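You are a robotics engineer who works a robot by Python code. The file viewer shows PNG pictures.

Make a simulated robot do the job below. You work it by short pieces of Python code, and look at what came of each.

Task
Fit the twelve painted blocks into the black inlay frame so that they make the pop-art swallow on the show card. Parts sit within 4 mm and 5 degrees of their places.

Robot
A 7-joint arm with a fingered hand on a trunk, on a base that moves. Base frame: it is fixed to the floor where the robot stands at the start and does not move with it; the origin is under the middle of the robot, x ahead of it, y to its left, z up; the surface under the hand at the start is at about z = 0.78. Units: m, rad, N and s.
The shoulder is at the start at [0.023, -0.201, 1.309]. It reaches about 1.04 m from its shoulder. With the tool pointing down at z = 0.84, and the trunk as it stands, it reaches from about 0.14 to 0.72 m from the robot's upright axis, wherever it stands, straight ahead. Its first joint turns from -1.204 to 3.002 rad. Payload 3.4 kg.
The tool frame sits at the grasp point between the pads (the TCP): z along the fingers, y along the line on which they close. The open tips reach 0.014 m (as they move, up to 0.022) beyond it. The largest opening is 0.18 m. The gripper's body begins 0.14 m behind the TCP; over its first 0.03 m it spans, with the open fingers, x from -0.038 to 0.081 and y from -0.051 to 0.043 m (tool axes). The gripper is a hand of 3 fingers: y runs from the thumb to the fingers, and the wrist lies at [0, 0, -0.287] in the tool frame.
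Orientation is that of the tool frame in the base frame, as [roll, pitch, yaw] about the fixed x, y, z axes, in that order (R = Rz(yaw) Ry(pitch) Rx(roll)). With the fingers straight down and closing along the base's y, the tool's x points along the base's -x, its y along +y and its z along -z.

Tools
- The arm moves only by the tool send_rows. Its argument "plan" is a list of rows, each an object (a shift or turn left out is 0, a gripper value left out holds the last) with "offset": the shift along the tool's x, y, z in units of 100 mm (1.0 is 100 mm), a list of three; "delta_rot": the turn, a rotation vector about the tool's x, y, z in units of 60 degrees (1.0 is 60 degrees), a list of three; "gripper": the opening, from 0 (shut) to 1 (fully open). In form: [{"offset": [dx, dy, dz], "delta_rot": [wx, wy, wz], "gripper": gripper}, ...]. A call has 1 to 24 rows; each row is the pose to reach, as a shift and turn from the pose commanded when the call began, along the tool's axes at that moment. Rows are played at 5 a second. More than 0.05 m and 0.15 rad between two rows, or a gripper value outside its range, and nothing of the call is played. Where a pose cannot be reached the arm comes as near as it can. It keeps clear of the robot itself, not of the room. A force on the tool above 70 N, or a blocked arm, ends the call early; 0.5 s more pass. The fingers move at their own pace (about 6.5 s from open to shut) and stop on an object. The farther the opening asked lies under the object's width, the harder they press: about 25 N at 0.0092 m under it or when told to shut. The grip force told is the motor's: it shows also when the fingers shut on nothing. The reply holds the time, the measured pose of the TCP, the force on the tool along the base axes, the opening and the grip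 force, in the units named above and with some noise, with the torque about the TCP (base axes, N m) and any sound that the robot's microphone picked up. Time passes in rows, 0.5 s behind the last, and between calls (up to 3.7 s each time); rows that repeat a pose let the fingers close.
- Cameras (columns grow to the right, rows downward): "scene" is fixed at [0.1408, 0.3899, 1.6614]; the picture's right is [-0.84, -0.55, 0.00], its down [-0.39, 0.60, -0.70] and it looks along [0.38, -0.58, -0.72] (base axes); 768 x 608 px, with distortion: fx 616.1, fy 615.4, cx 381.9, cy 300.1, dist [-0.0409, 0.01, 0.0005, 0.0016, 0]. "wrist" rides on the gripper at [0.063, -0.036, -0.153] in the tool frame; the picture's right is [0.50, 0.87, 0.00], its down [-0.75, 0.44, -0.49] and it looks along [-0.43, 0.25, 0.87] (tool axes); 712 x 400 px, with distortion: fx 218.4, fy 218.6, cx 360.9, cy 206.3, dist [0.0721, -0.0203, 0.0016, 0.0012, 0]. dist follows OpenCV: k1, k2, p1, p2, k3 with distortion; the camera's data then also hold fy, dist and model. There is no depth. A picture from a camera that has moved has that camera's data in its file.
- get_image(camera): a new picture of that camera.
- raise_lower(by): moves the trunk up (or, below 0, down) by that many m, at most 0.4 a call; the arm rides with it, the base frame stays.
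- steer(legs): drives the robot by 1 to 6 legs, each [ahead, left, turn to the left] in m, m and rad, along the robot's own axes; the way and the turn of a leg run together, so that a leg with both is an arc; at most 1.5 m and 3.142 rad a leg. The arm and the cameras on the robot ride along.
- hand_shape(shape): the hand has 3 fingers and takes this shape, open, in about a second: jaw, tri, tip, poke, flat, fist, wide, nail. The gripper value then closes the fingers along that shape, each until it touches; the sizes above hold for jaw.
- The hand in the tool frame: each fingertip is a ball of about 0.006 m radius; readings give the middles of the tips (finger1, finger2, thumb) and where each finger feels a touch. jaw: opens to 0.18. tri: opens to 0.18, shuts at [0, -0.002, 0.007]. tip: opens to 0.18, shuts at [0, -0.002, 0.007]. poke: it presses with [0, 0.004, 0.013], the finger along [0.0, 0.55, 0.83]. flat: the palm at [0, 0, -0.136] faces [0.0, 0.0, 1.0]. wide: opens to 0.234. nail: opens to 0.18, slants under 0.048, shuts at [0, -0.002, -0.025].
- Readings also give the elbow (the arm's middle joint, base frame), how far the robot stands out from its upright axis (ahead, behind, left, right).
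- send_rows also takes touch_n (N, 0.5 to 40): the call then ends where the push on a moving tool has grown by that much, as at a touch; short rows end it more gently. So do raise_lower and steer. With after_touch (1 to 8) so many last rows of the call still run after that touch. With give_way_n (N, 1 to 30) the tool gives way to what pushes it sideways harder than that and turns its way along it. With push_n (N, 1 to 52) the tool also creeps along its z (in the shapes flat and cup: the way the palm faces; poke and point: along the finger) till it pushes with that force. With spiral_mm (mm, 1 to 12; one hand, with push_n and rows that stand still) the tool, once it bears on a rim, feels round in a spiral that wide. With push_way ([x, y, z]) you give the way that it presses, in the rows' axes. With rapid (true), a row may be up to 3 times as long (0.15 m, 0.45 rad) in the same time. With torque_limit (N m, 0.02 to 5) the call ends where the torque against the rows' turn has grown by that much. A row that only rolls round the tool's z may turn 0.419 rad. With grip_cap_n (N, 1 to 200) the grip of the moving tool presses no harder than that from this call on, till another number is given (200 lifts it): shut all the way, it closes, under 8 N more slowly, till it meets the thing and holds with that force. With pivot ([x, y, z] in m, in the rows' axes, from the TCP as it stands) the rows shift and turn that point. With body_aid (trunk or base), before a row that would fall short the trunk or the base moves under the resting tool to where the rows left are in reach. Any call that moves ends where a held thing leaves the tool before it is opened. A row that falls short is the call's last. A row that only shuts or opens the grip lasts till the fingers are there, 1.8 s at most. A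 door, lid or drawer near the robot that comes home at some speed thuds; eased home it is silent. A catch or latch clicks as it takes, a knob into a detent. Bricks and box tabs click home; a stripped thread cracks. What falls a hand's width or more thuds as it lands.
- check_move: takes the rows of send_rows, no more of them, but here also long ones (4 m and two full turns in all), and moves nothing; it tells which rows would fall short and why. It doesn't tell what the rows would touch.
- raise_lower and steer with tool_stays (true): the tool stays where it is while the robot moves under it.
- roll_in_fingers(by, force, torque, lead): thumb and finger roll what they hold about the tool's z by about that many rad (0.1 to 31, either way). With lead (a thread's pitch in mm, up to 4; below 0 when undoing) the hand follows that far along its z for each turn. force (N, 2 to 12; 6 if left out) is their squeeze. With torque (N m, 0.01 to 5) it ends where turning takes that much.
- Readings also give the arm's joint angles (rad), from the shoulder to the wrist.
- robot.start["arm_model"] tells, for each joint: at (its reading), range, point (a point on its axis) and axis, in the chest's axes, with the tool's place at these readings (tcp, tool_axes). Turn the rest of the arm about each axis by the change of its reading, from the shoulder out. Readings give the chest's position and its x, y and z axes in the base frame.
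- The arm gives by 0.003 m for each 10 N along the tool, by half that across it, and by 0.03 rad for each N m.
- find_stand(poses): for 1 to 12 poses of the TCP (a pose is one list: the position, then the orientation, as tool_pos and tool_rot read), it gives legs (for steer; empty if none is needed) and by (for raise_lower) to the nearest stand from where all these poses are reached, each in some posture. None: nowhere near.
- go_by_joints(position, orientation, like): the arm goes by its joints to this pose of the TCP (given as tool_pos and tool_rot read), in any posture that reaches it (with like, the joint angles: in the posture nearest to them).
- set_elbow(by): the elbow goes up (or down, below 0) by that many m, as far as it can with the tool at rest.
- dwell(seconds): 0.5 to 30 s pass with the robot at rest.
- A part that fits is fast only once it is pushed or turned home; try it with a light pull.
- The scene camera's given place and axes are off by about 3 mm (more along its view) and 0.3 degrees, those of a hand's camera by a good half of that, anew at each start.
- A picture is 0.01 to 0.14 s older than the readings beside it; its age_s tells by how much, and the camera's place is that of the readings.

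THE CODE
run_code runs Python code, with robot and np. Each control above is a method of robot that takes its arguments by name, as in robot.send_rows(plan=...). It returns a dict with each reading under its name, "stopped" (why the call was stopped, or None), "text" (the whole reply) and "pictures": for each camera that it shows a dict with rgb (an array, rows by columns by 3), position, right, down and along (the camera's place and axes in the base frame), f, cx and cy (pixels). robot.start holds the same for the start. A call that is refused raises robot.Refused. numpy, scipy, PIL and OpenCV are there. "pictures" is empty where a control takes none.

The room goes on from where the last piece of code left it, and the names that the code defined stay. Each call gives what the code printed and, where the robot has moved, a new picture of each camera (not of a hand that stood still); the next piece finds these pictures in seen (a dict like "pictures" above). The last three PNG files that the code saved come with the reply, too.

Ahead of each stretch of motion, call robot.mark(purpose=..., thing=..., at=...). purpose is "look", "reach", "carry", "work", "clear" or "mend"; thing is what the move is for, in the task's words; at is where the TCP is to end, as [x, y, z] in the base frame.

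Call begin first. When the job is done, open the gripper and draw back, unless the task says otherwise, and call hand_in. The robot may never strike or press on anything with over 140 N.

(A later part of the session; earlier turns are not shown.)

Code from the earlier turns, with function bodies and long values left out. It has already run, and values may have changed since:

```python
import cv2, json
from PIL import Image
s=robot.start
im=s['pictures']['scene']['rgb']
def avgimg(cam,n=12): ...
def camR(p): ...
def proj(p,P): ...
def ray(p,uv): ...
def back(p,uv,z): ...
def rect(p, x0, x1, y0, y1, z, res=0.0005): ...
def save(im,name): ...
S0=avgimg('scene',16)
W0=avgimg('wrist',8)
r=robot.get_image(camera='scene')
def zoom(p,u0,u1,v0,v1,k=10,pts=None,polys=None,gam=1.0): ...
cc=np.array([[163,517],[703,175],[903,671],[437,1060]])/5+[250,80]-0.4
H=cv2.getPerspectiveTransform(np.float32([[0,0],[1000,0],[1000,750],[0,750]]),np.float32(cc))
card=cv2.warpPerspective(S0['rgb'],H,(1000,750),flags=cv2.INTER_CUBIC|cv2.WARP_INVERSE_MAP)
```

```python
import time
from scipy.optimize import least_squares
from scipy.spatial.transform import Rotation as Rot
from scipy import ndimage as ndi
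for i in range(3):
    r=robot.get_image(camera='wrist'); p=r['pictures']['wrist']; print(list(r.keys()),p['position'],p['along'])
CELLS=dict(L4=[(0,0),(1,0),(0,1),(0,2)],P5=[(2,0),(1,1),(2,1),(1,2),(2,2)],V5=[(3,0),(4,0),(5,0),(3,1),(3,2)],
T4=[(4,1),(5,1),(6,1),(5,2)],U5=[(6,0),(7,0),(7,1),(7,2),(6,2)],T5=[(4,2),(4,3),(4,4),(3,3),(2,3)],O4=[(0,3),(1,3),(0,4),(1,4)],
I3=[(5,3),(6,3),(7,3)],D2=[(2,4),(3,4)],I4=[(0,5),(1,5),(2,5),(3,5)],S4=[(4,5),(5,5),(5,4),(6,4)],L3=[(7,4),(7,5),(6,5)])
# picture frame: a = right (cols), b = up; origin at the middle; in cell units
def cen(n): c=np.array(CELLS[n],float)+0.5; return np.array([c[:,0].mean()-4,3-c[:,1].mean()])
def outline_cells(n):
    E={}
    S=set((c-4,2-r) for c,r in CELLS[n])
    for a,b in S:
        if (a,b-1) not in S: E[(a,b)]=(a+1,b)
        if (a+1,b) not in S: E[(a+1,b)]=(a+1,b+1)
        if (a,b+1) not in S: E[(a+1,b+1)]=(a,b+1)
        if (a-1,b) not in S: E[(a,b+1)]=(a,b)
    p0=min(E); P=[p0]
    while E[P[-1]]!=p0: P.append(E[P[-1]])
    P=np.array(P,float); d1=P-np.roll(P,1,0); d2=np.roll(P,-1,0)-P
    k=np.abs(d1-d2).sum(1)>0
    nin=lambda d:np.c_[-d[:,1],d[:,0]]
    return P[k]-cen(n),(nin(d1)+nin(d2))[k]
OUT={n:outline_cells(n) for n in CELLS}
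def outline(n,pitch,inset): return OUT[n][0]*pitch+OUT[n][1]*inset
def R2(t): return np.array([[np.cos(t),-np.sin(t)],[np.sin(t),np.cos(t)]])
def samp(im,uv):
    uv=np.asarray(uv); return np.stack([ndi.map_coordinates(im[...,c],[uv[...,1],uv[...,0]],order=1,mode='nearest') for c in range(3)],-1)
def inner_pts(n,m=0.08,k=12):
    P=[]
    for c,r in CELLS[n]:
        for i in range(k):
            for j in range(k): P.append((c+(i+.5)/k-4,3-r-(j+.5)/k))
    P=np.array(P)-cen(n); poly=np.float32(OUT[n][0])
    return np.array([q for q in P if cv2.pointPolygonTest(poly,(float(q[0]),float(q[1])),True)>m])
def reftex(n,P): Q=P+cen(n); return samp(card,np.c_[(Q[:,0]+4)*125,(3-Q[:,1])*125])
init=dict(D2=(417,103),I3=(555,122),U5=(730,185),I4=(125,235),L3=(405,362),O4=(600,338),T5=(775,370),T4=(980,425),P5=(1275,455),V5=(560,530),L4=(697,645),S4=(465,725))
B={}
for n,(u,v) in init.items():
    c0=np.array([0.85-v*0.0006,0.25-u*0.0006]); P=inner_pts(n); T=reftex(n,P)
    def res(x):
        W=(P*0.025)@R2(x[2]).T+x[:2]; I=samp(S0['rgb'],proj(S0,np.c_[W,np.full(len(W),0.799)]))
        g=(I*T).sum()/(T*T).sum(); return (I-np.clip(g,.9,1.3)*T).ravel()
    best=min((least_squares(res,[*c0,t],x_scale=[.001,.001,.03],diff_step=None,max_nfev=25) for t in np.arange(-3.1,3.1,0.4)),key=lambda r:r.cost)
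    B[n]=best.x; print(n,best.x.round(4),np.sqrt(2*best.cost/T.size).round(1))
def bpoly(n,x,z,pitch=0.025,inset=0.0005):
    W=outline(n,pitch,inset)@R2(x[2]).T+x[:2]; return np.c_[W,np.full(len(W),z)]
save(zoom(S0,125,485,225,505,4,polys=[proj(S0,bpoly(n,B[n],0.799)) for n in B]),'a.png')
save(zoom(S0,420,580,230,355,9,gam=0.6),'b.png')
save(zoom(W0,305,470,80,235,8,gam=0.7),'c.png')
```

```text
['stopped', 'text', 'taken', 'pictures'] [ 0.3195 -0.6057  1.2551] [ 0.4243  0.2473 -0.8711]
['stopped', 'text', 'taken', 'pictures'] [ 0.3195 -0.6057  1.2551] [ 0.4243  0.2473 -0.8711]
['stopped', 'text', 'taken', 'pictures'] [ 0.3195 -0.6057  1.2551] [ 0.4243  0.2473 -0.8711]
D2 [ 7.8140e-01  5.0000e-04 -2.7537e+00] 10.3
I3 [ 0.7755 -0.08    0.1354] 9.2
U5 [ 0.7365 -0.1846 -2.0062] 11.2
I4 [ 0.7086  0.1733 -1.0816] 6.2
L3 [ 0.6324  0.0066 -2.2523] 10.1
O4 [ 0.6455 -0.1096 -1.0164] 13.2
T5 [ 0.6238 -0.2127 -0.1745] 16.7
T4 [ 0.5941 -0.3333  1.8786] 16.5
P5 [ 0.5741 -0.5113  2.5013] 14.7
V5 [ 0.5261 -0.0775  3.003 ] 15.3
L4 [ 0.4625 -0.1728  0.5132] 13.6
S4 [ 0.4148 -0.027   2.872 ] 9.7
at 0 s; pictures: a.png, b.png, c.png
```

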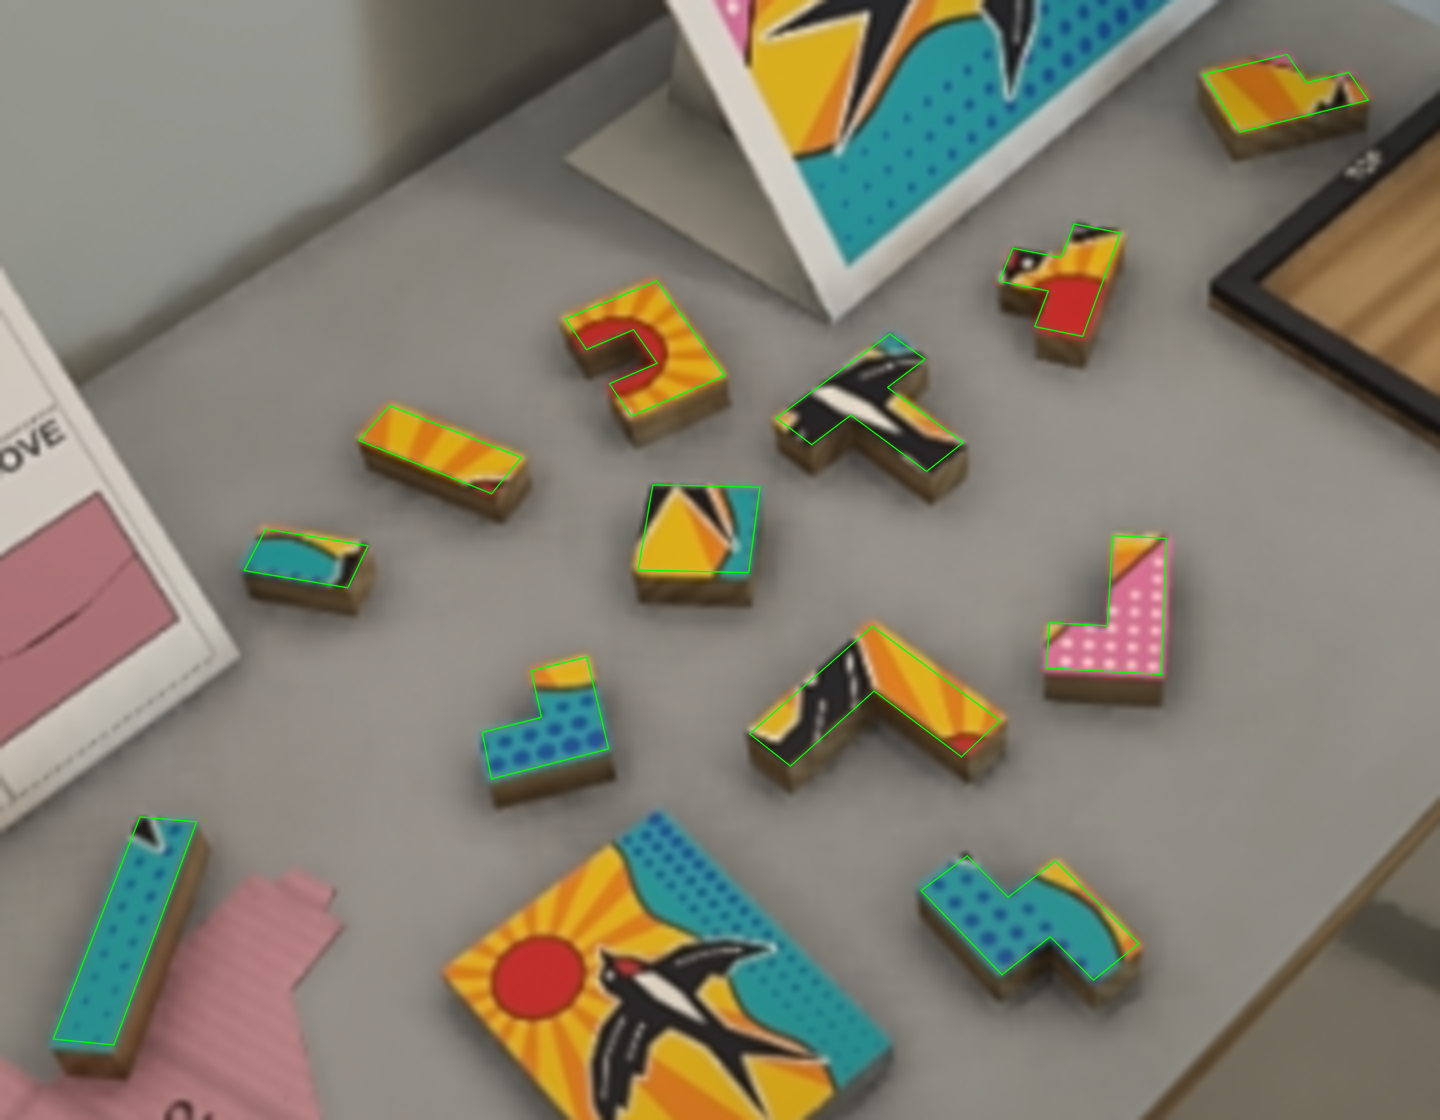

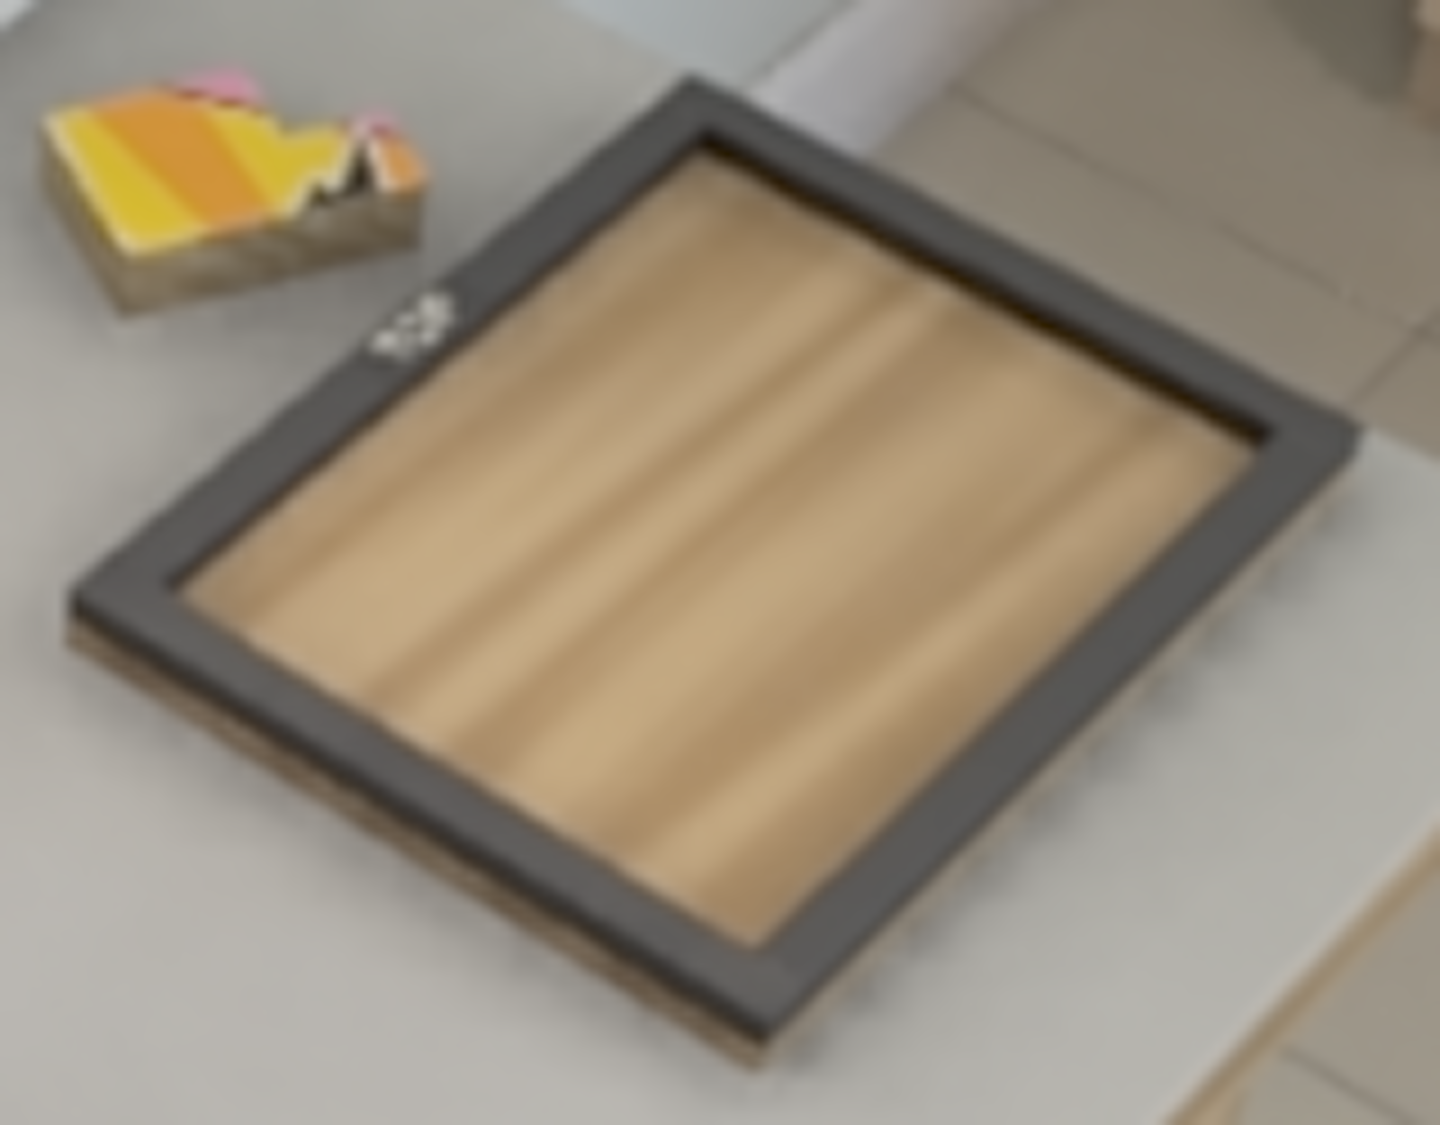

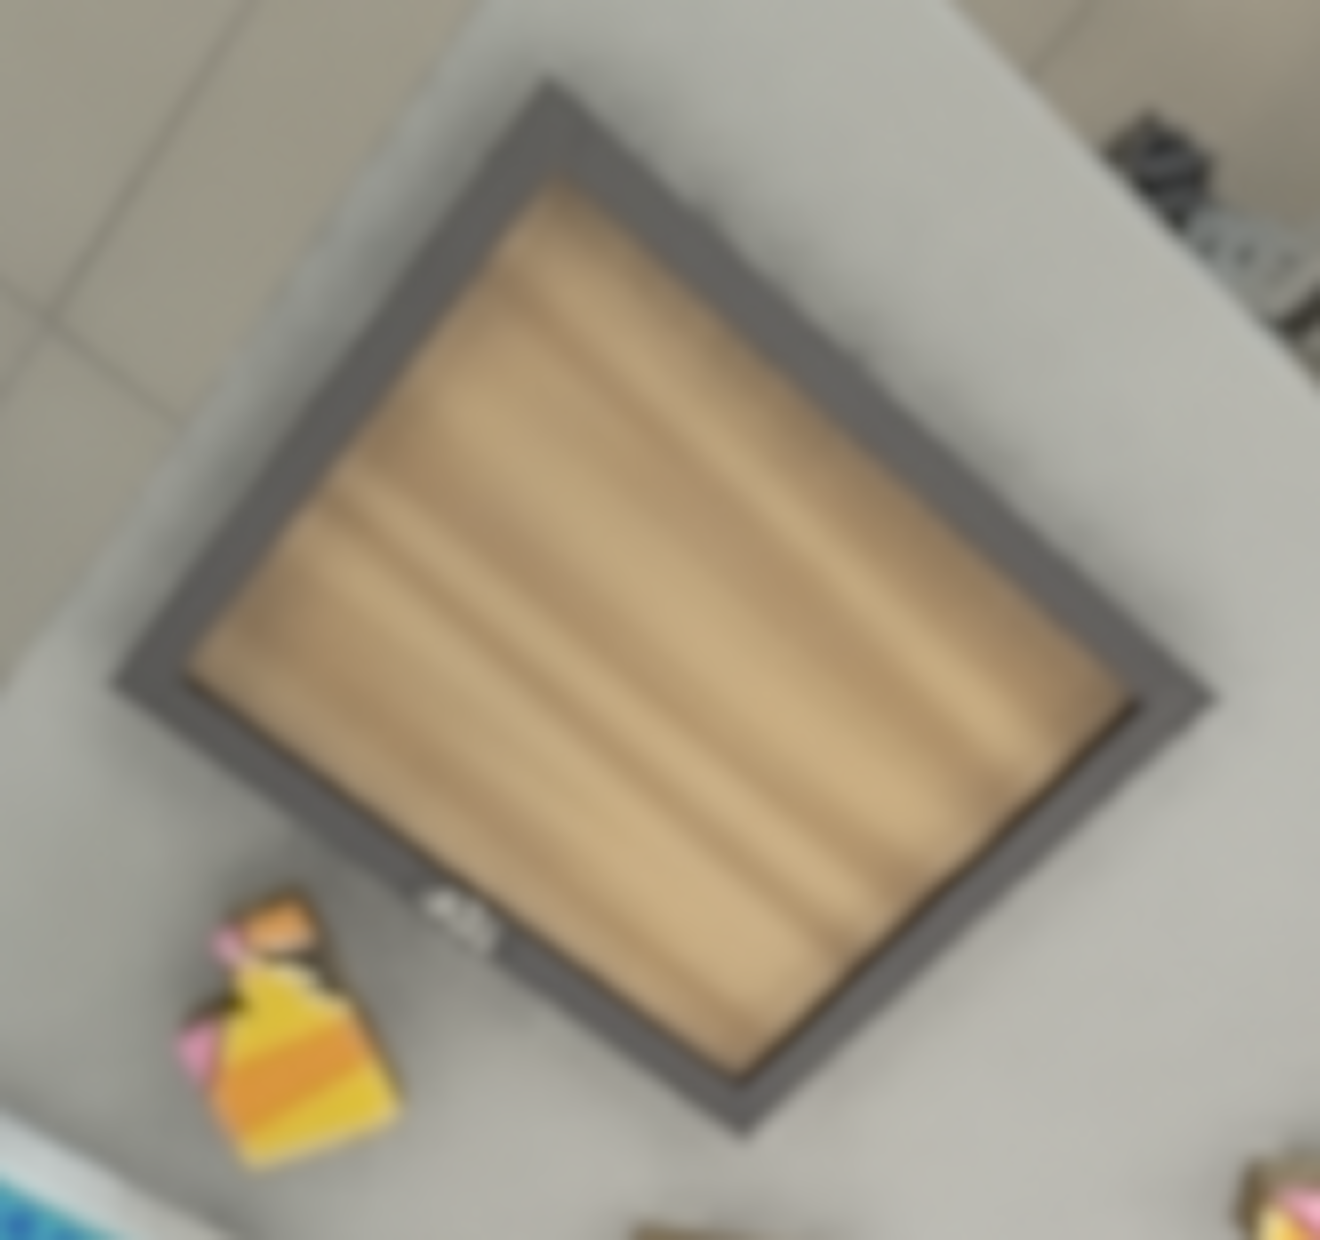

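```python
lib=r'''
def corr(p,d):
    q=dict(p); R=camR(p); q['position']=p['position']+R.T@d[:3]
    R=Rot.from_rotvec(d[3:]).as_matrix()@R; q['right'],q['down'],q['along']=R; return q
def vcam(v,G):
    p=v['p']
    if v['cam']=='scene': return corr(p,G['sc'])
    q=corr(p,G['he']); d=G.get('v%d'%v['id'])
    if d is not None:
        Rw=Rot.from_rotvec(d[3:]).as_matrix(); t=v['tcp']
        q['position']=t+d[:3]+Rw@(q['position']-t)
        for k in('right','down','along'): q[k]=Rw@q[k]
    return q
def place3(x,L,z):
    # x: 3 (x,y,th) or 6 (x,y,th,ztop,rx,ry); z relative to the top for 6
    W=L@R2(x[2]).T
    if len(x)==3: return np.c_[W+x[:2],np.full(len(W),z)]
    return np.c_[W,np.full(len(W),z)]@Rot.from_rotvec([x[4],x[5],0]).as_matrix().T+[x[0],x[1],x[3]]
def loops(o,G):
    zt,h,pitch,inset=G['dim']; iw,ih,rw,hr,hf=G['fd']
    x=G[o]
    if o[0]=='F':
        q=np.array([[-1,-1],[1,-1],[1,1],[-1,1.]])
        return [place3(x,q*[iw+rw,ih+rw],zt+hr),place3(x,q*[iw+rw,ih+rw],zt),place3(x,(q*[iw,ih])[::-1],zt+hr),place3(x,(q*[iw,ih])[::-1],zt+hf)]
    L=outline(o[:2],pitch,inset)
    if len(x)==6: return [place3(x,L,0),place3(x,L,-h)]
    z0=zt if o[2]=='t' else zt+hf
    return [place3(x,L,z0+h),place3(x,L,z0)]
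def inpoly(P,poly):
    x,y=P[...,0],P[...,1]; ins=np.zeros(x.shape,bool)
    for a,b in zip(poly,np.roll(poly,-1,0)):
        ins^=((a[1]>y)!=(b[1]>y))&(x<(b[0]-a[0])*(y-a[1])/(b[1]-a[1]+1e-15)+a[0])
    return ins
def occluded(P,C,objs,G):
    d=C-P; d=d/d[:,2:3]; s=np.r_[np.arange(0.0006,0.024,0.001),np.arange(0.024,0.12,0.003)]
    Q=P[:,None,:]+d[:,None,:]*s[None,:,None]; occ=np.zeros(len(P),bool)
    for o in objs:
        l=loops(o,G); m=(Q[...,2]<l[0][:,2].min())&(Q[...,2]>l[1][:,2].mean())
        if not m.any(): continue
        m&=inpoly(Q,l[0])
        if o[0]=='F': m&=~inpoly(Q,l[2])
        occ|=m.any(1)
    return occ
def measure(v,G,rng=2.0,objs=None,minsep=3.5):
    c=vcam(v,G); im=v['p']['rgb']; Hh,Ww=im.shape[:2]; M={}
    for o in (objs or v['objs']):
        L=loops(o,G); n=len(L[0]); rows=[]
        for li,l in enumerate(L):
            other=L[li^1]
            for e in range(n):
                a,b=l[e],l[(e+1)%n]; ua,ub=proj(c,np.array([a,b]))
                if ua[0]<-900 and ub[0]<-900: continue
                ln=min(np.linalg.norm(ub-ua),400)
                if ln<7: continue
                t=np.linspace(2.5/ln,1-2.5/ln,max(2,int(ln/2.5))); P=a+t[:,None]*(b-a)
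                no=np.array([(b-a)[1],-(b-a)[0],0]); no/=np.linalg.norm(no)
                facing=(c['position']-a)@no>0
                if li%2 and not facing: continue
                uv=proj(c,P); tg=proj(c,P+(b-a)*1e-3)-uv; tg/=np.linalg.norm(tg,axis=1)[:,None]+1e-12
                nn=np.c_[tg[:,1],-tg[:,0]]; nn*=np.sign(((proj(c,P+no*1e-4)-uv)*nn).sum(1))[:,None]
                ok=(uv[:,0]>6)&(uv[:,0]<Ww-7)&(uv[:,1]>6)&(uv[:,1]<Hh-7)
                if facing:
                    sep=np.abs(((proj(c,other[e]+t[:,None]*(other[(e+1)%n]-other[e]))-uv)*nn).sum(1)); ok&=(sep>minsep)|((sep<0.4)&(li%2==0))
                if not ok.any(): continue
                oth=[k for k in v['objs']+v.get('occ',[]) if k!=o or li%2]
                ok&=~occluded(P+no*2e-4,c['position'],oth,G)
                hi=[k for k in oth if li%2 or loops(k,G)[0][:,2].mean()>a[2]+0.002]
                if hi: ok&=~occluded(P+no*2.5e-3,c['position'],hi,G)
                if hi and li%2==0: ok&=~occluded(P-no*2.5e-3,c['position'],hi,G)
                if v.get('mask') is not None:
                    ok&=~v['mask'][np.clip(uv[:,1].round().astype(int),0,Hh-1),np.clip(uv[:,0].round().astype(int),0,Ww-1)]
                if o[0]!='F' and o[2]=='f' and li==0:
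                    for k in v['objs']:
                        if k!=o and k[0]!='F' and k[2]=='f': ok&=~inpoly(P+no*0.005,loops(k,G)[0])
                if not ok.any(): continue
                t,uv,nn,tg=t[ok],uv[ok],nn[ok],tg[ok]
                s=np.arange(-rng-1.5,rng+1.51,0.25)
                pr=np.mean([samp(im,uv[:,None]+nn[:,None]*s[None,:,None]+tg[:,None]*k) for k in(-1,0,1)],0)
                g=ndi.gaussian_filter1d(pr,2.0,axis=1,order=1,mode='nearest')*4
                lum=g@[.299,.587,.114]; g=np.sqrt(lum**2+0.15*((g-lum[...,None])**2).sum(-1))
                pk=np.zeros_like(g); pk[:,1:-1]=np.where((g[:,1:-1]>=g[:,:-2])&(g[:,1:-1]>g[:,2:]),g[:,1:-1],0)
                pk*=(np.abs(s)<=rng)*np.exp(-0.5*(s/rng)**2)
                j=pk.argmax(1)
                for i in range(len(t)):
                    k=j[i]
                    if pk[i,k]<2.5: continue
                    y0,y1,y2=g[i,k-1:k+2]; ds=s[k]+0.25*0.5*(y0-y2)/(y0-2*y1+y2)
                    Li=pr[i,max(k-6,0)]@[.299,.587,.114]; Lo=pr[i,min(k+6,len(s)-1)]@[.299,.587,.114]
                    rows.append([li*n+e,li*n+(e+1)%n,t[i],*(uv[i]+nn[i]*ds),*nn[i],min(1,y1/14)*(0.6 if li%2 else 1),(Li-Lo)/(Li+Lo)])
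        if rows: M[o]=np.array(rows)
    return M
def resid(v,G,only=None):
    c=vcam(v,G); out={}; beta=G['beta'][int(v['cam']=='wrist')]
    for o,m in v['M'].items():
        if only is not None and o!=only: continue
        V=np.vstack(loops(o,G)); a=V[m[:,0].astype(int)]; b=V[m[:,1].astype(int)]
        out[o]=(((proj(c,a+m[:,2:3]*(b-a))-m[:,3:5])*m[:,5:7]).sum(1)+beta*m[:,8])*m[:,7]
    return out
def prior(k,G):
    if k in PRI: return PRI[k]
    if k[0]=='v': return np.zeros(6),VSIG
    return G[k].copy(),np.array([.01,.01,.2,.01,.2,.2])[:len(G[k])]
def solve(views,G,keys,it=4,sig=0.5):
    idx={}; n=0
    for k in keys: idx[k]=n; n+=len(G[k])
    pri={k:prior(k,G) for k in keys}
    for _ in range(it):
        A=np.zeros((n,n)); b=np.zeros(n); allr=[]
        for v in views:
            r0=resid(v,G)
            if not r0: continue
            off={}; m=0
            for o in r0: off[o]=m; m+=len(r0[o])
            r=np.concatenate(list(r0.values())); allr.append(r); cols=[]; J=[]
            for k in keys:
                if k in r0: only=k
                elif k in('dim','fd','beta','v%d'%v['id'],'sc' if v['cam']=='scene' else 'he'): only=None
                else: continue
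                for j in range(len(G[k])):
                    G[k][j]+=1e-6; r1=resid(v,G,only); G[k][j]-=1e-6
                    col=np.zeros(m)
                    for o in r1: col[off[o]:off[o]+len(r1[o])]=(r1[o]-r0[o])/1e-6
                    J.append(col); cols.append(idx[k]+j)
            if not J: continue
            J=np.array(J).T; w=1/(1+(r/0.3)**2)/sig**2*v.get('w',1)
            A[np.ix_(cols,cols)]+=J.T@(J*w[:,None]); b[cols]+=J.T@(w*r)
        for k in keys:
            mu,sd=pri[k]; s=np.arange(idx[k],idx[k]+len(mu)); A[s,s]+=1/sd**2; b[s]+=(G[k]-mu)/sd**2
        dx=-np.linalg.solve(A,b)
        for k in keys: G[k]+=dx[idx[k]:idx[k]+len(G[k])]
    sd=np.sqrt(np.diag(np.linalg.inv(A))); r=np.concatenate(allr)
    return {k:sd[idx[k]:idx[k]+len(G[k])] for k in keys},np.median(np.abs(r))*1.48,len(r)
def overlay(v,G,box=None,k=4,pts=True,gam=0.8,extra=[]):
    c=vcam(v,G); Hh,Ww=v['p']['rgb'].shape[:2]; box=box or (0,Ww,0,Hh); polys=[]
    for l in [l for o in v['objs'] for l in loops(o,G)[::2]]+extra:
        P=np.vstack([a+np.linspace(0,1,8)[:,None]*(b-a) for a,b in zip(l,np.roll(l,-1,0))]); uv=proj(c,P)
        if (uv>-900).all(): polys.append(uv)
    im=zoom(v['p'],*box,k,polys=polys,gam=gam)
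    if pts:
        for m in v.get('M',{}).values():
            for q in m[:,3:5]: cv2.circle(im,tuple(int(round(a)) for a in (q-[box[0],box[2]]+.5)*k-.5),1,(255,0,255),-1)
    return im
'''
exec(lib)
VSIG=np.array([3e-4]*3+[1e-3]*3)
fc=back(S0,np.array([[163,585],[703,128],[1275,432],[757,953]])/9+[420,230]-0.45,0.793); print(fc)
d=fc[1]-fc[0]+fc[2]-fc[3]
G=dict(he=np.zeros(6),sc=np.zeros(6),dim=np.array([0.779,0.020,0.0254,0.0004]),fd=np.array([0.103,0.078,0.016,0.014,0.006]),beta=np.zeros(2),F0=np.r_[fc.mean(0)[:2],np.arctan2(d[1],d[0])])
for n in B: G[n+'t']=B[n].copy()
PRI=dict(he=(np.zeros(6),np.array([.0015,.0015,.002,.003,.003,.003])),sc=(np.zeros(6),np.array([.003,.003,.005,.005,.005,.005])),
 dim=(G['dim'].copy(),np.array([.005,.005,.002,.001])),fd=(G['fd'].copy(),np.full(5,.004)),beta=(np.zeros(2),np.full(2,.5)))
V=[dict(id=0,cam='scene',p=S0,objs=['F0']+[n+'t' for n in B]),dict(id=1,cam='wrist',p=W0,tcp=np.array(s['tool_pos']),objs=['F0']+[n+'t' for n in ['P5','T4','T5','L4','V5','O4','U5','I3','L3']])]
for rng in(2.5,2,1.5,1.2):
    for v in V: v['M']=measure(v,G,rng)
    sd,rms,N=solve(V,G,list(G))
np.set_printoptions(suppress=True,linewidth=160,precision=4)
print(rms,N)
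for k in G: print(k,G[k]*1000,sd[k]*1000)
save(overlay(V[0],G,(300,580,225,425),5),'a.png'); save(overlay(V[1],G,(305,520,80,335),5),'b.png')
```

```text
[[ 0.51867109 -0.38679347  0.793     ]
 [ 0.48688283 -0.59193675  0.793     ]
 [ 0.33209109 -0.56777006  0.793     ]
 [ 0.36289575 -0.36111444  0.793     ]]
0.12151905215852532 1487
he [ 0.1245  0.0387 -0.0099  1.1325  0.7661 -0.6057] [1.3729 1.3655 1.7422 1.3825 1.7977 1.9655]
sc [ 0.3819 -0.3849  0.4339 -1.599   2.2699  0.9468] [2.2704 2.2283 3.5117 1.4909 1.8779 1.8146]
dim [778.3     22.0149  26.0425   0.2498] [2.2342 0.2854 0.1369 0.1005]
fd [104.7178  78.5815  14.3328  18.6571   7.9886] [0.3746 0.3165 0.1997 0.4353 0.6072]
beta [437.3401 618.599 ] [121.8285 171.0291]
F0 [  428.2347  -476.1124 -1725.079 ] [1.4652 1.376  2.3811]
D2t [  784.8466     0.3235 -2759.6889] [ 2.2523  2.1493 20.096 ]
I3t [777.8232 -80.6821 130.994 ] [2.1736 1.9727 9.5877]
U5t [  739.7182  -184.2351 -1996.2047] [ 2.015  1.772 10.855]
I4t [  709.8993   174.483  -1075.6862] [2.1601 2.5184 5.4294]
L3t [  634.2486     6.7954 -2251.0092] [ 1.8406  2.0223 12.8284]
O4t [  647.6038  -108.2737 -1026.0596] [ 1.817   1.7946 14.3881]
T5t [ 625.7603 -212.5807 -175.7762] [1.7272 1.6095 8.2931]
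T4t [ 595.8269 -334.1305 1876.6257] [ 1.6694  1.5005 11.554 ]
P5t [ 578.7366 -512.086  2495.2568] [ 1.6859  1.5202 10.6239]
V5t [ 529.0501  -79.3228 3012.0636] [1.5988 1.7509 6.2282]
L4t [ 464.5408 -173.0138  506.3712] [1.4863 1.5578 8.0092]
S4t [ 417.0782  -27.328  2853.5967] [1.5259 1.8136 7.0517]
at 0 s; pictures: a.png, b.png
```

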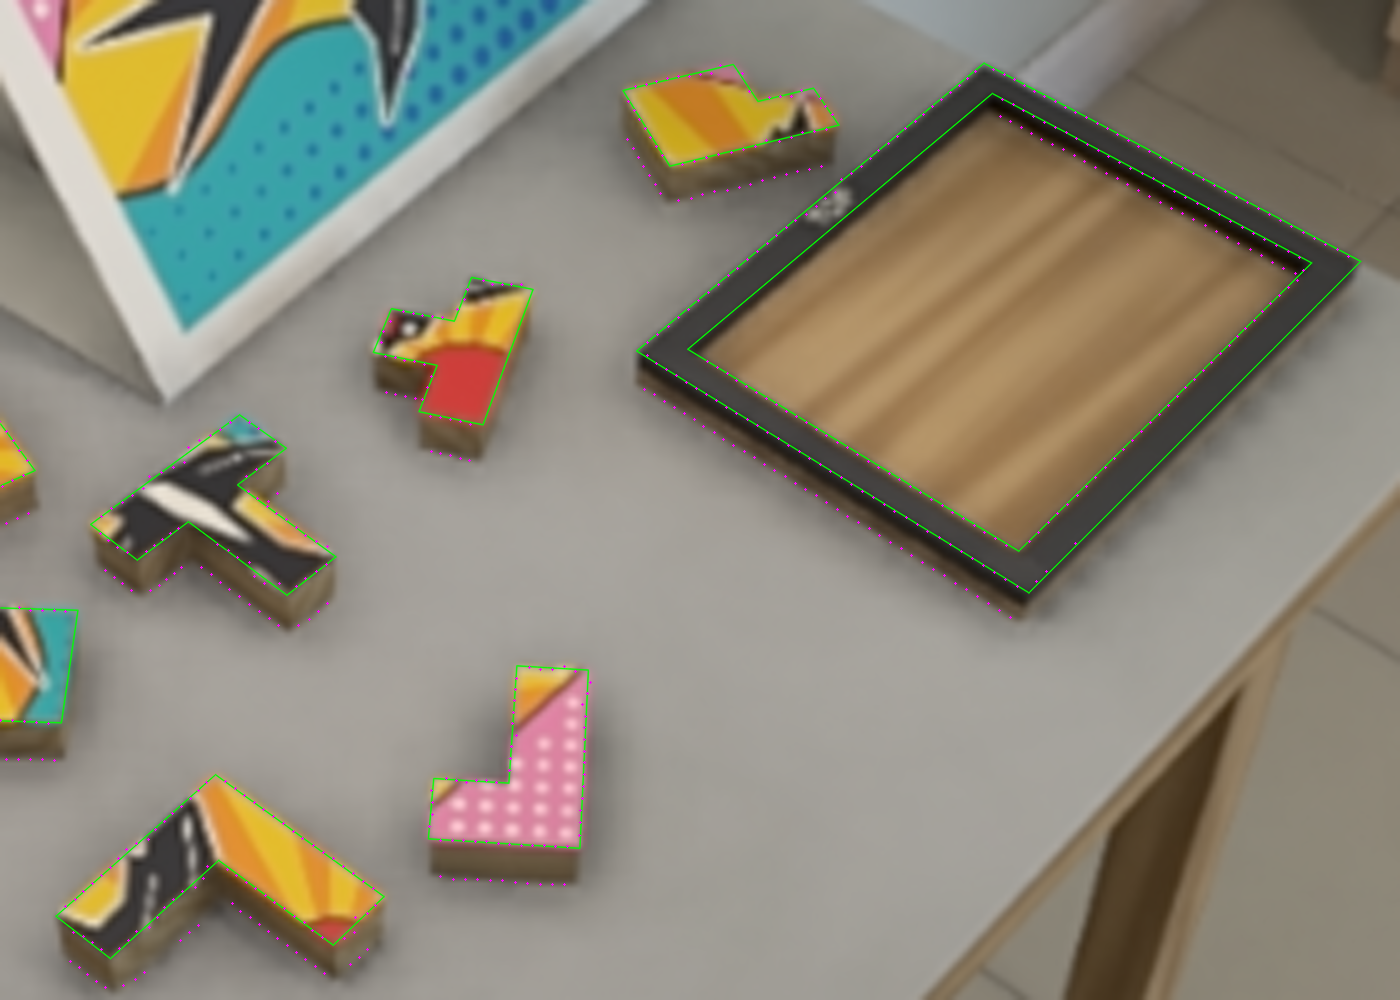

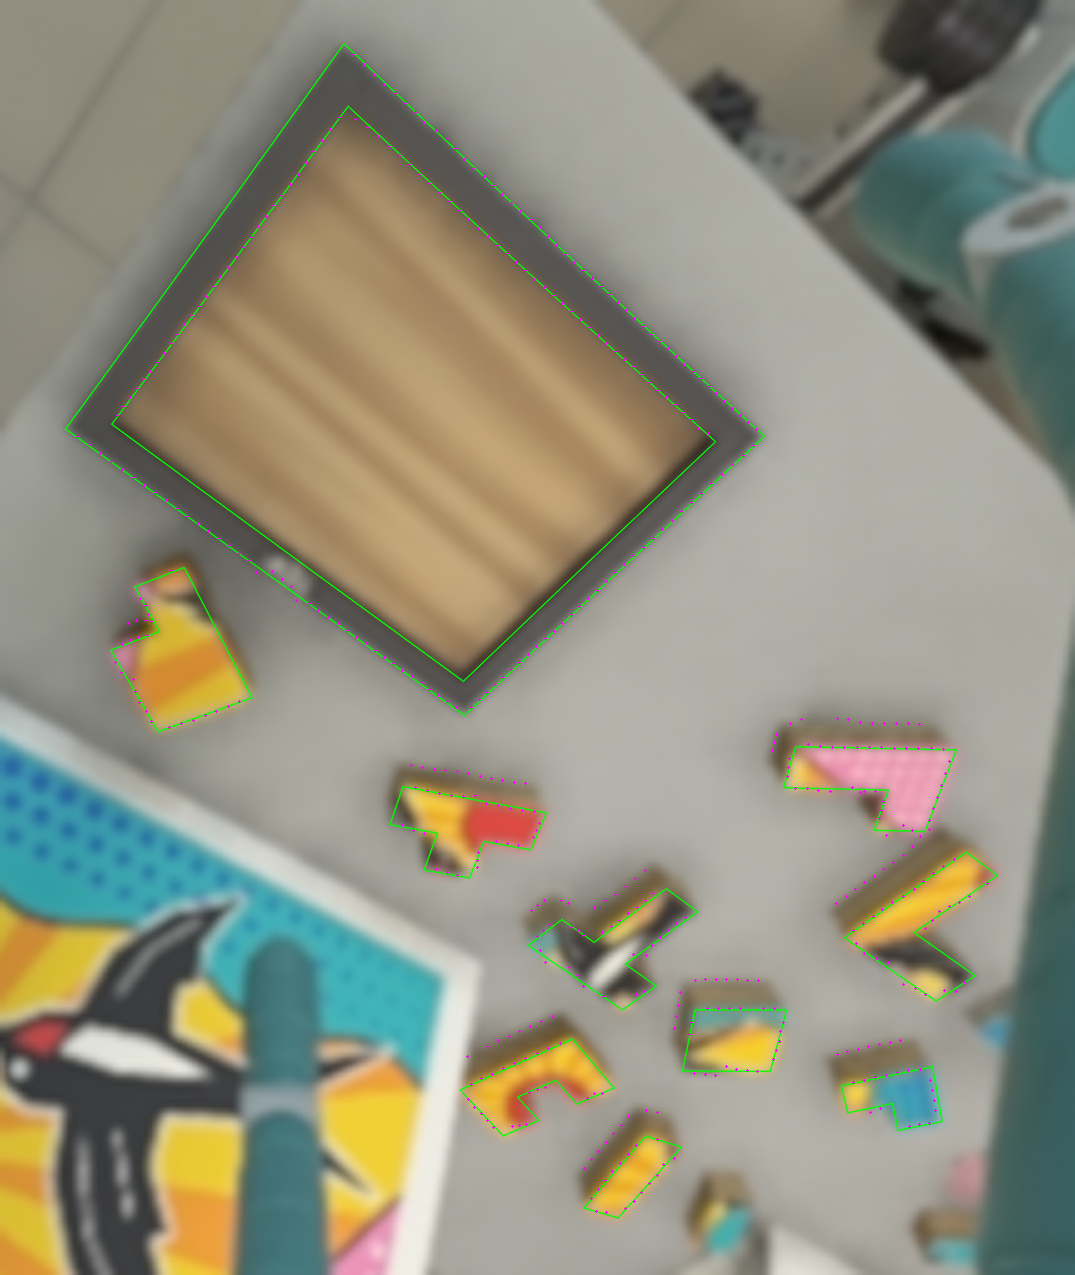

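```python
def sdf(P,poly):
    P=np.asarray(P); best=np.full(P.shape[:-1],1e9); cp=np.zeros(P.shape)
    for a,b in zip(poly,np.roll(poly,-1,0)):
        t=np.clip((P-a)@(b-a)/((b-a)@(b-a)),0,1); q=a+t[...,None]*(b-a); d=np.linalg.norm(P-q,axis=-1); m=d<best
        best=np.where(m,d,best); cp[m]=q[m]
    return np.where(inpoly(P,poly),-best,best),cp
PL={n:outline(n,26,0.4)+cen(n)*26 for n in CELLS}  # mm, picture axes
import itertools
def grasps(n):
    poly=PL[n]; N=len(poly); E=np.roll(poly,-1,0)-poly; Ln=np.linalg.norm(E,axis=1); T=E/Ln[:,None]; No=np.c_[T[:,1],-T[:,0]]
    cvx=(np.roll(T,1,0)[:,0]*T[:,1]-np.roll(T,1,0)[:,1]*T[:,0])>0; out=[]
    for ph in range(0,120,3):
        D=np.array([[np.cos(a),np.sin(a)] for a in np.radians([ph,ph+120,ph+240])])
        for es in itertools.product(*[[e for e in range(N) if No[e]@d>0.45] for d in D]):
            A=np.array([[*No[e],No[e]@d] for e,d in zip(es,D)]); b=np.array([No[e]@poly[e]+6 for e in es])
            if abs(np.linalg.det(A))<0.3: continue
            x=np.linalg.solve(A,b)
            if not 12<x[2]<60: continue
            tips=x[:2]+x[2]*D
            if sdf(tips,poly)[0].min()<5.95 or sdf(tips+6*D,poly)[0].min()<8.5: continue
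            mg=99
            for e,t in zip(es,tips):
                u=(t-poly[e])@T[e]
                if u<0 or u>Ln[e]: mg=-1
                if cvx[e]: mg=min(mg,u)
                if cvx[(e+1)%N]: mg=min(mg,Ln[e]-u)
            if mg<2: continue
            need=set(k for k in PL if k!=n and min(sdf(tips+q*D,PL[k])[0].min() for q in(0,2,4))<7.5)
            out.append(dict(ph=ph,c=x[:2],r=x[2],off=np.degrees(np.arccos(np.clip(A[:,2],-1,1))),mg=mg,need=need,es=es,tips=tips,com=np.linalg.norm(x[:2]-cen(n)*26)))
    return out
GR={n:grasps(n) for n in CELLS}
for n in GR:
    print('==',n); grp={}
    for g in GR[n]: grp.setdefault((tuple(sorted(g['need'])),tuple(sorted(g['es']))),[]).append(g)
    for k,gs in sorted(grp.items()):
        g=min(gs,key=lambda g:g['off'].max()+3*max(0,6-g['mg']))
        print(k,g['ph'],g['c'].round(1),'r%.1f'%g['r'],g['off'].round(),'mg%.1f com%.0f'%(g['mg'],g['com']))
```

```text
== L4
(('O4', 'P5'), (0, 1, 5)) 30 [-91.   15.9] r21.5 [30. 30.  0.] mg12.6 com30
(('P5',), (1, 4, 5)) 75 [-88.1  62.1] r22.2 [15. 15. 45.] mg21.2 com17
(('P5',), (2, 4, 5)) 75 [-88.1  62.1] r22.2 [15. 15. 45.] mg20.0 com17
== P5
(('L4', 'O4', 'T5', 'V5'), (0, 1, 5)) 36 [-50.1  30.9] r36.7 [36. 24.  6.] mg5.8 com3
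(('L4', 'O4', 'V5'), (0, 1, 4)) 0 [-56.9  26. ] r36.5 [ 0. 30. 30.] mg2.5 com11
(('L4', 'T5', 'V5'), (0, 1, 5)) 39 [-49.1  30.9] r36.9 [39. 21.  9.] mg7.5 com3
(('L4', 'V5'), (1, 2, 5)) 84 [-50.1  47.1] r36.7 [ 6. 24. 36.] mg5.4 com13
== V5
(('P5', 'T4'), (1, 4, 5)) 75 [-10.1  62.1] r22.2 [15. 15. 45.] mg21.2 com18
(('P5', 'T4'), (2, 4, 5)) 75 [-10.1  62.1] r22.2 [15. 15. 45.] mg21.2 com18
(('P5', 'T4', 'T5'), (0, 1, 5)) 30 [-13.   15.9] r21.5 [30. 30.  0.] mg12.6 com37
(('T4', 'U5'), (2, 3, 4)) 0 [36.1 65. ] r21.5 [ 0. 30. 30.] mg12.6 com37
== T4
(('I3', 'T5', 'U5', 'V5'), (2, 5, 6)) 6 [47.1 27.9] r36.7 [ 6. 36. 24.] mg5.4 com9
(('I3', 'T5', 'U5', 'V5'), (2, 6, 7)) 57 [30.9 27. ] r36.5 [33.  3. 27.] mg2.5 com10
(('I3', 'U5', 'V5'), (2, 5, 6)) 12 [47.1 29.9] r37.3 [12. 42. 18.] mg9.2 com9
(('I3', 'U5', 'V5'), (2, 6, 7)) 54 [30.9 27.9] r36.7 [36.  6. 24.] mg5.4 com9
(('T5', 'U5', 'V5'), (0, 3, 6)) 90 [36.1 32.8] r24.8 [ 0. 60. 30.] mg14.2 com3
(('T5', 'U5', 'V5'), (1, 4, 6)) 90 [41.9 32.8] r24.8 [ 0. 30. 60.] mg14.2 com3
== U5
(('I3', 'T4'), (0, 1, 5)) 15 [88.1 15.9] r22.2 [15. 45. 15.] mg21.2 com24
(('I3', 'T4'), (0, 1, 6)) 15 [88.1 15.9] r22.2 [15. 45. 15.] mg20.0 com24
(('I3', 'T4', 'V5'), (0, 1, 3)) 15 [73.1 30.9] r37.8 [15. 45. 15.] mg5.2 com11
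(('I3', 'V5'), (0, 1, 3)) 12 [72.1 30.9] r38.4 [12. 48. 18.] mg7.0 com12
(('T4',), (1, 2, 4)) 105 [88.1 62.1] r22.2 [15. 45. 15.] mg20.0 com24
(('T4',), (1, 2, 5)) 105 [88.1 62.1] r22.2 [15. 45. 15.] mg21.2 com24
(('T4',), (1, 2, 7)) 105 [73.1 47.1] r37.8 [15. 45. 15.] mg5.2 com11
== T5
(('D2', 'I3', 'V5'), (0, 3, 5)) 0 [  6.8 -10.1] r24.8 [ 0. 60. 30.] mg14.2 com10
(('D2', 'I3', 'V5'), (1, 3, 6)) 0 [  6.8 -15.9] r24.8 [ 0. 30. 60.] mg14.2 com10
(('D2', 'O4', 'P5', 'V5'), (0, 6, 7)) 60 [-36.1 -13. ] r21.5 [30.  0. 30.] mg12.6 com34
(('O4', 'S4', 'T4'), (2, 4, 7)) 60 [ -6.1 -13. ] r51.5 [30.  0. 30.] mg6.0 com4
== O4
(('D2', 'I4', 'L4', 'P5'), (1, 2, 3)) 90 [-78.  -30.9] r36.5 [ 0. 30. 30.] mg2.5 com5
(('D2', 'I4', 'L4', 'T5'), (0, 1, 2)) 0 [-82.9 -26. ] r36.5 [ 0. 30. 30.] mg2.5 com5
(('D2', 'I4', 'P5', 'T5'), (0, 2, 3)) 60 [-73.1 -26. ] r36.5 [30.  0. 30.] mg2.5 com5
(('I4', 'L4', 'P5', 'T5'), (0, 1, 3)) 30 [-78.  -21.1] r36.5 [30. 30.  0.] mg2.5 com5
== I3
(('L3', 'S4', 'U5'), (0, 1, 2)) 0 [ 88.1 -13. ] r21.5 [ 0. 30. 30.] mg12.6 com23
(('S4', 'T4', 'T5', 'U5'), (0, 2, 3)) 60 [ 41.9 -13. ] r21.5 [30.  0. 30.] mg12.6 com23
== D2
(('I4', 'O4', 'T5'), (0, 2, 3)) 60 [-36.1 -39. ] r21.5 [30.  0. 30.] mg12.6 com10
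(('I4', 'S4', 'T5'), (0, 1, 2)) 108 [-15.9 -41.3] r22.0 [18. 42. 12.] mg5.8 com10
(('I4', 'T5'), (0, 1, 2)) 0 [-15.9 -39. ] r21.5 [ 0. 30. 30.] mg12.6 com10
== I4
(('D2', 'S4'), (0, 1, 2)) 0 [-15.9 -65. ] r21.5 [ 0. 30. 30.] mg12.6 com36
(('D2', 'S4', 'T5'), (0, 1, 2)) 12 [-15.9 -62.7] r22.0 [12. 42. 18.] mg5.8 com36
(('O4',), (0, 2, 3)) 60 [-88.1 -65. ] r21.5 [30.  0. 30.] mg12.6 com36
== S4
(('I3', 'L3', 'T5'), (1, 4, 5)) 63 [ 44.5 -41.9] r24.1 [27.  3. 57.] mg15.5 com12
(('L3', 'T5'), (0, 1, 5)) 3 [ 33.5 -62.1] r24.1 [ 3. 57. 27.] mg15.5 com12
== L3
(('S4',), (0, 1, 3)) 15 [ 88.1 -62.1] r22.2 [15. 45. 15.] mg20.0 com8
(('S4',), (0, 1, 4)) 15 [ 88.1 -62.1] r22.2 [15. 45. 15.] mg20.0 com8
at 0 s; pictures: none, as the robot has not moved
```

```python
def Rtool(psi): return Rot.from_euler('z',psi).as_matrix()@np.diag([-1.,1,-1])
def rpy(R): return list(map(float,Rot.from_matrix(R).as_euler('xyz')))
for n in B:
    r=robot.find_stand(poses=[[*map(float,G[n+'t'][:2]),z,*rpy(Rtool(0))] for z in (0.80,0.87)]); print(n,r['text'])
ps=[[*map(float,G[n+'t'][:2]),z,*rpy(Rtool(0))] for z in (0.80,0.87) for n in('D2','I4','S4','P5')]+[[0.36,-0.55,0.81,*rpy(Rtool(0))],[0.38,-0.38,0.81,*rpy(Rtool(0))]]
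print(robot.find_stand(poses=ps))
save(zoom(W0,420,712,0,200,5,gam=0.6),'a.png'); save(zoom(S0,420,768,230,608,3,gam=0.6),'b.png')
```

```text
D2 legs: [[0.225, 0.075, 0.0]]
by: 0.0
I3 legs: [[0.15, 0.075, 0.0]]
by: -0.1
U5 legs: [[0.075, 0.0, 0.0]]
by: -0.2
I4 legs: [[0.225, 0.075, 0.0]]
by: 0.0
L3 legs: []
by: -0.2
O4 legs: [[0.075, 0.0, 0.0]]
by: 0.0
T5 legs: []
by: -0.1
T4 legs: []
by: -0.1
P5 legs: []
by: -0.2
V5 legs: []
by: 0.0
L4 legs: []
by: 0.0
S4 legs: []
by: 0.0
{'stopped': None, 'text': 'legs: [[0.225, 0.075, 0.0]]\nby: 0.0', 'legs': [[0.225, 0.075, 0.0]], 'by': 0.0, 'pictures': {}}
at 0 s; pictures: scene, wrist, a.png, b.png
```

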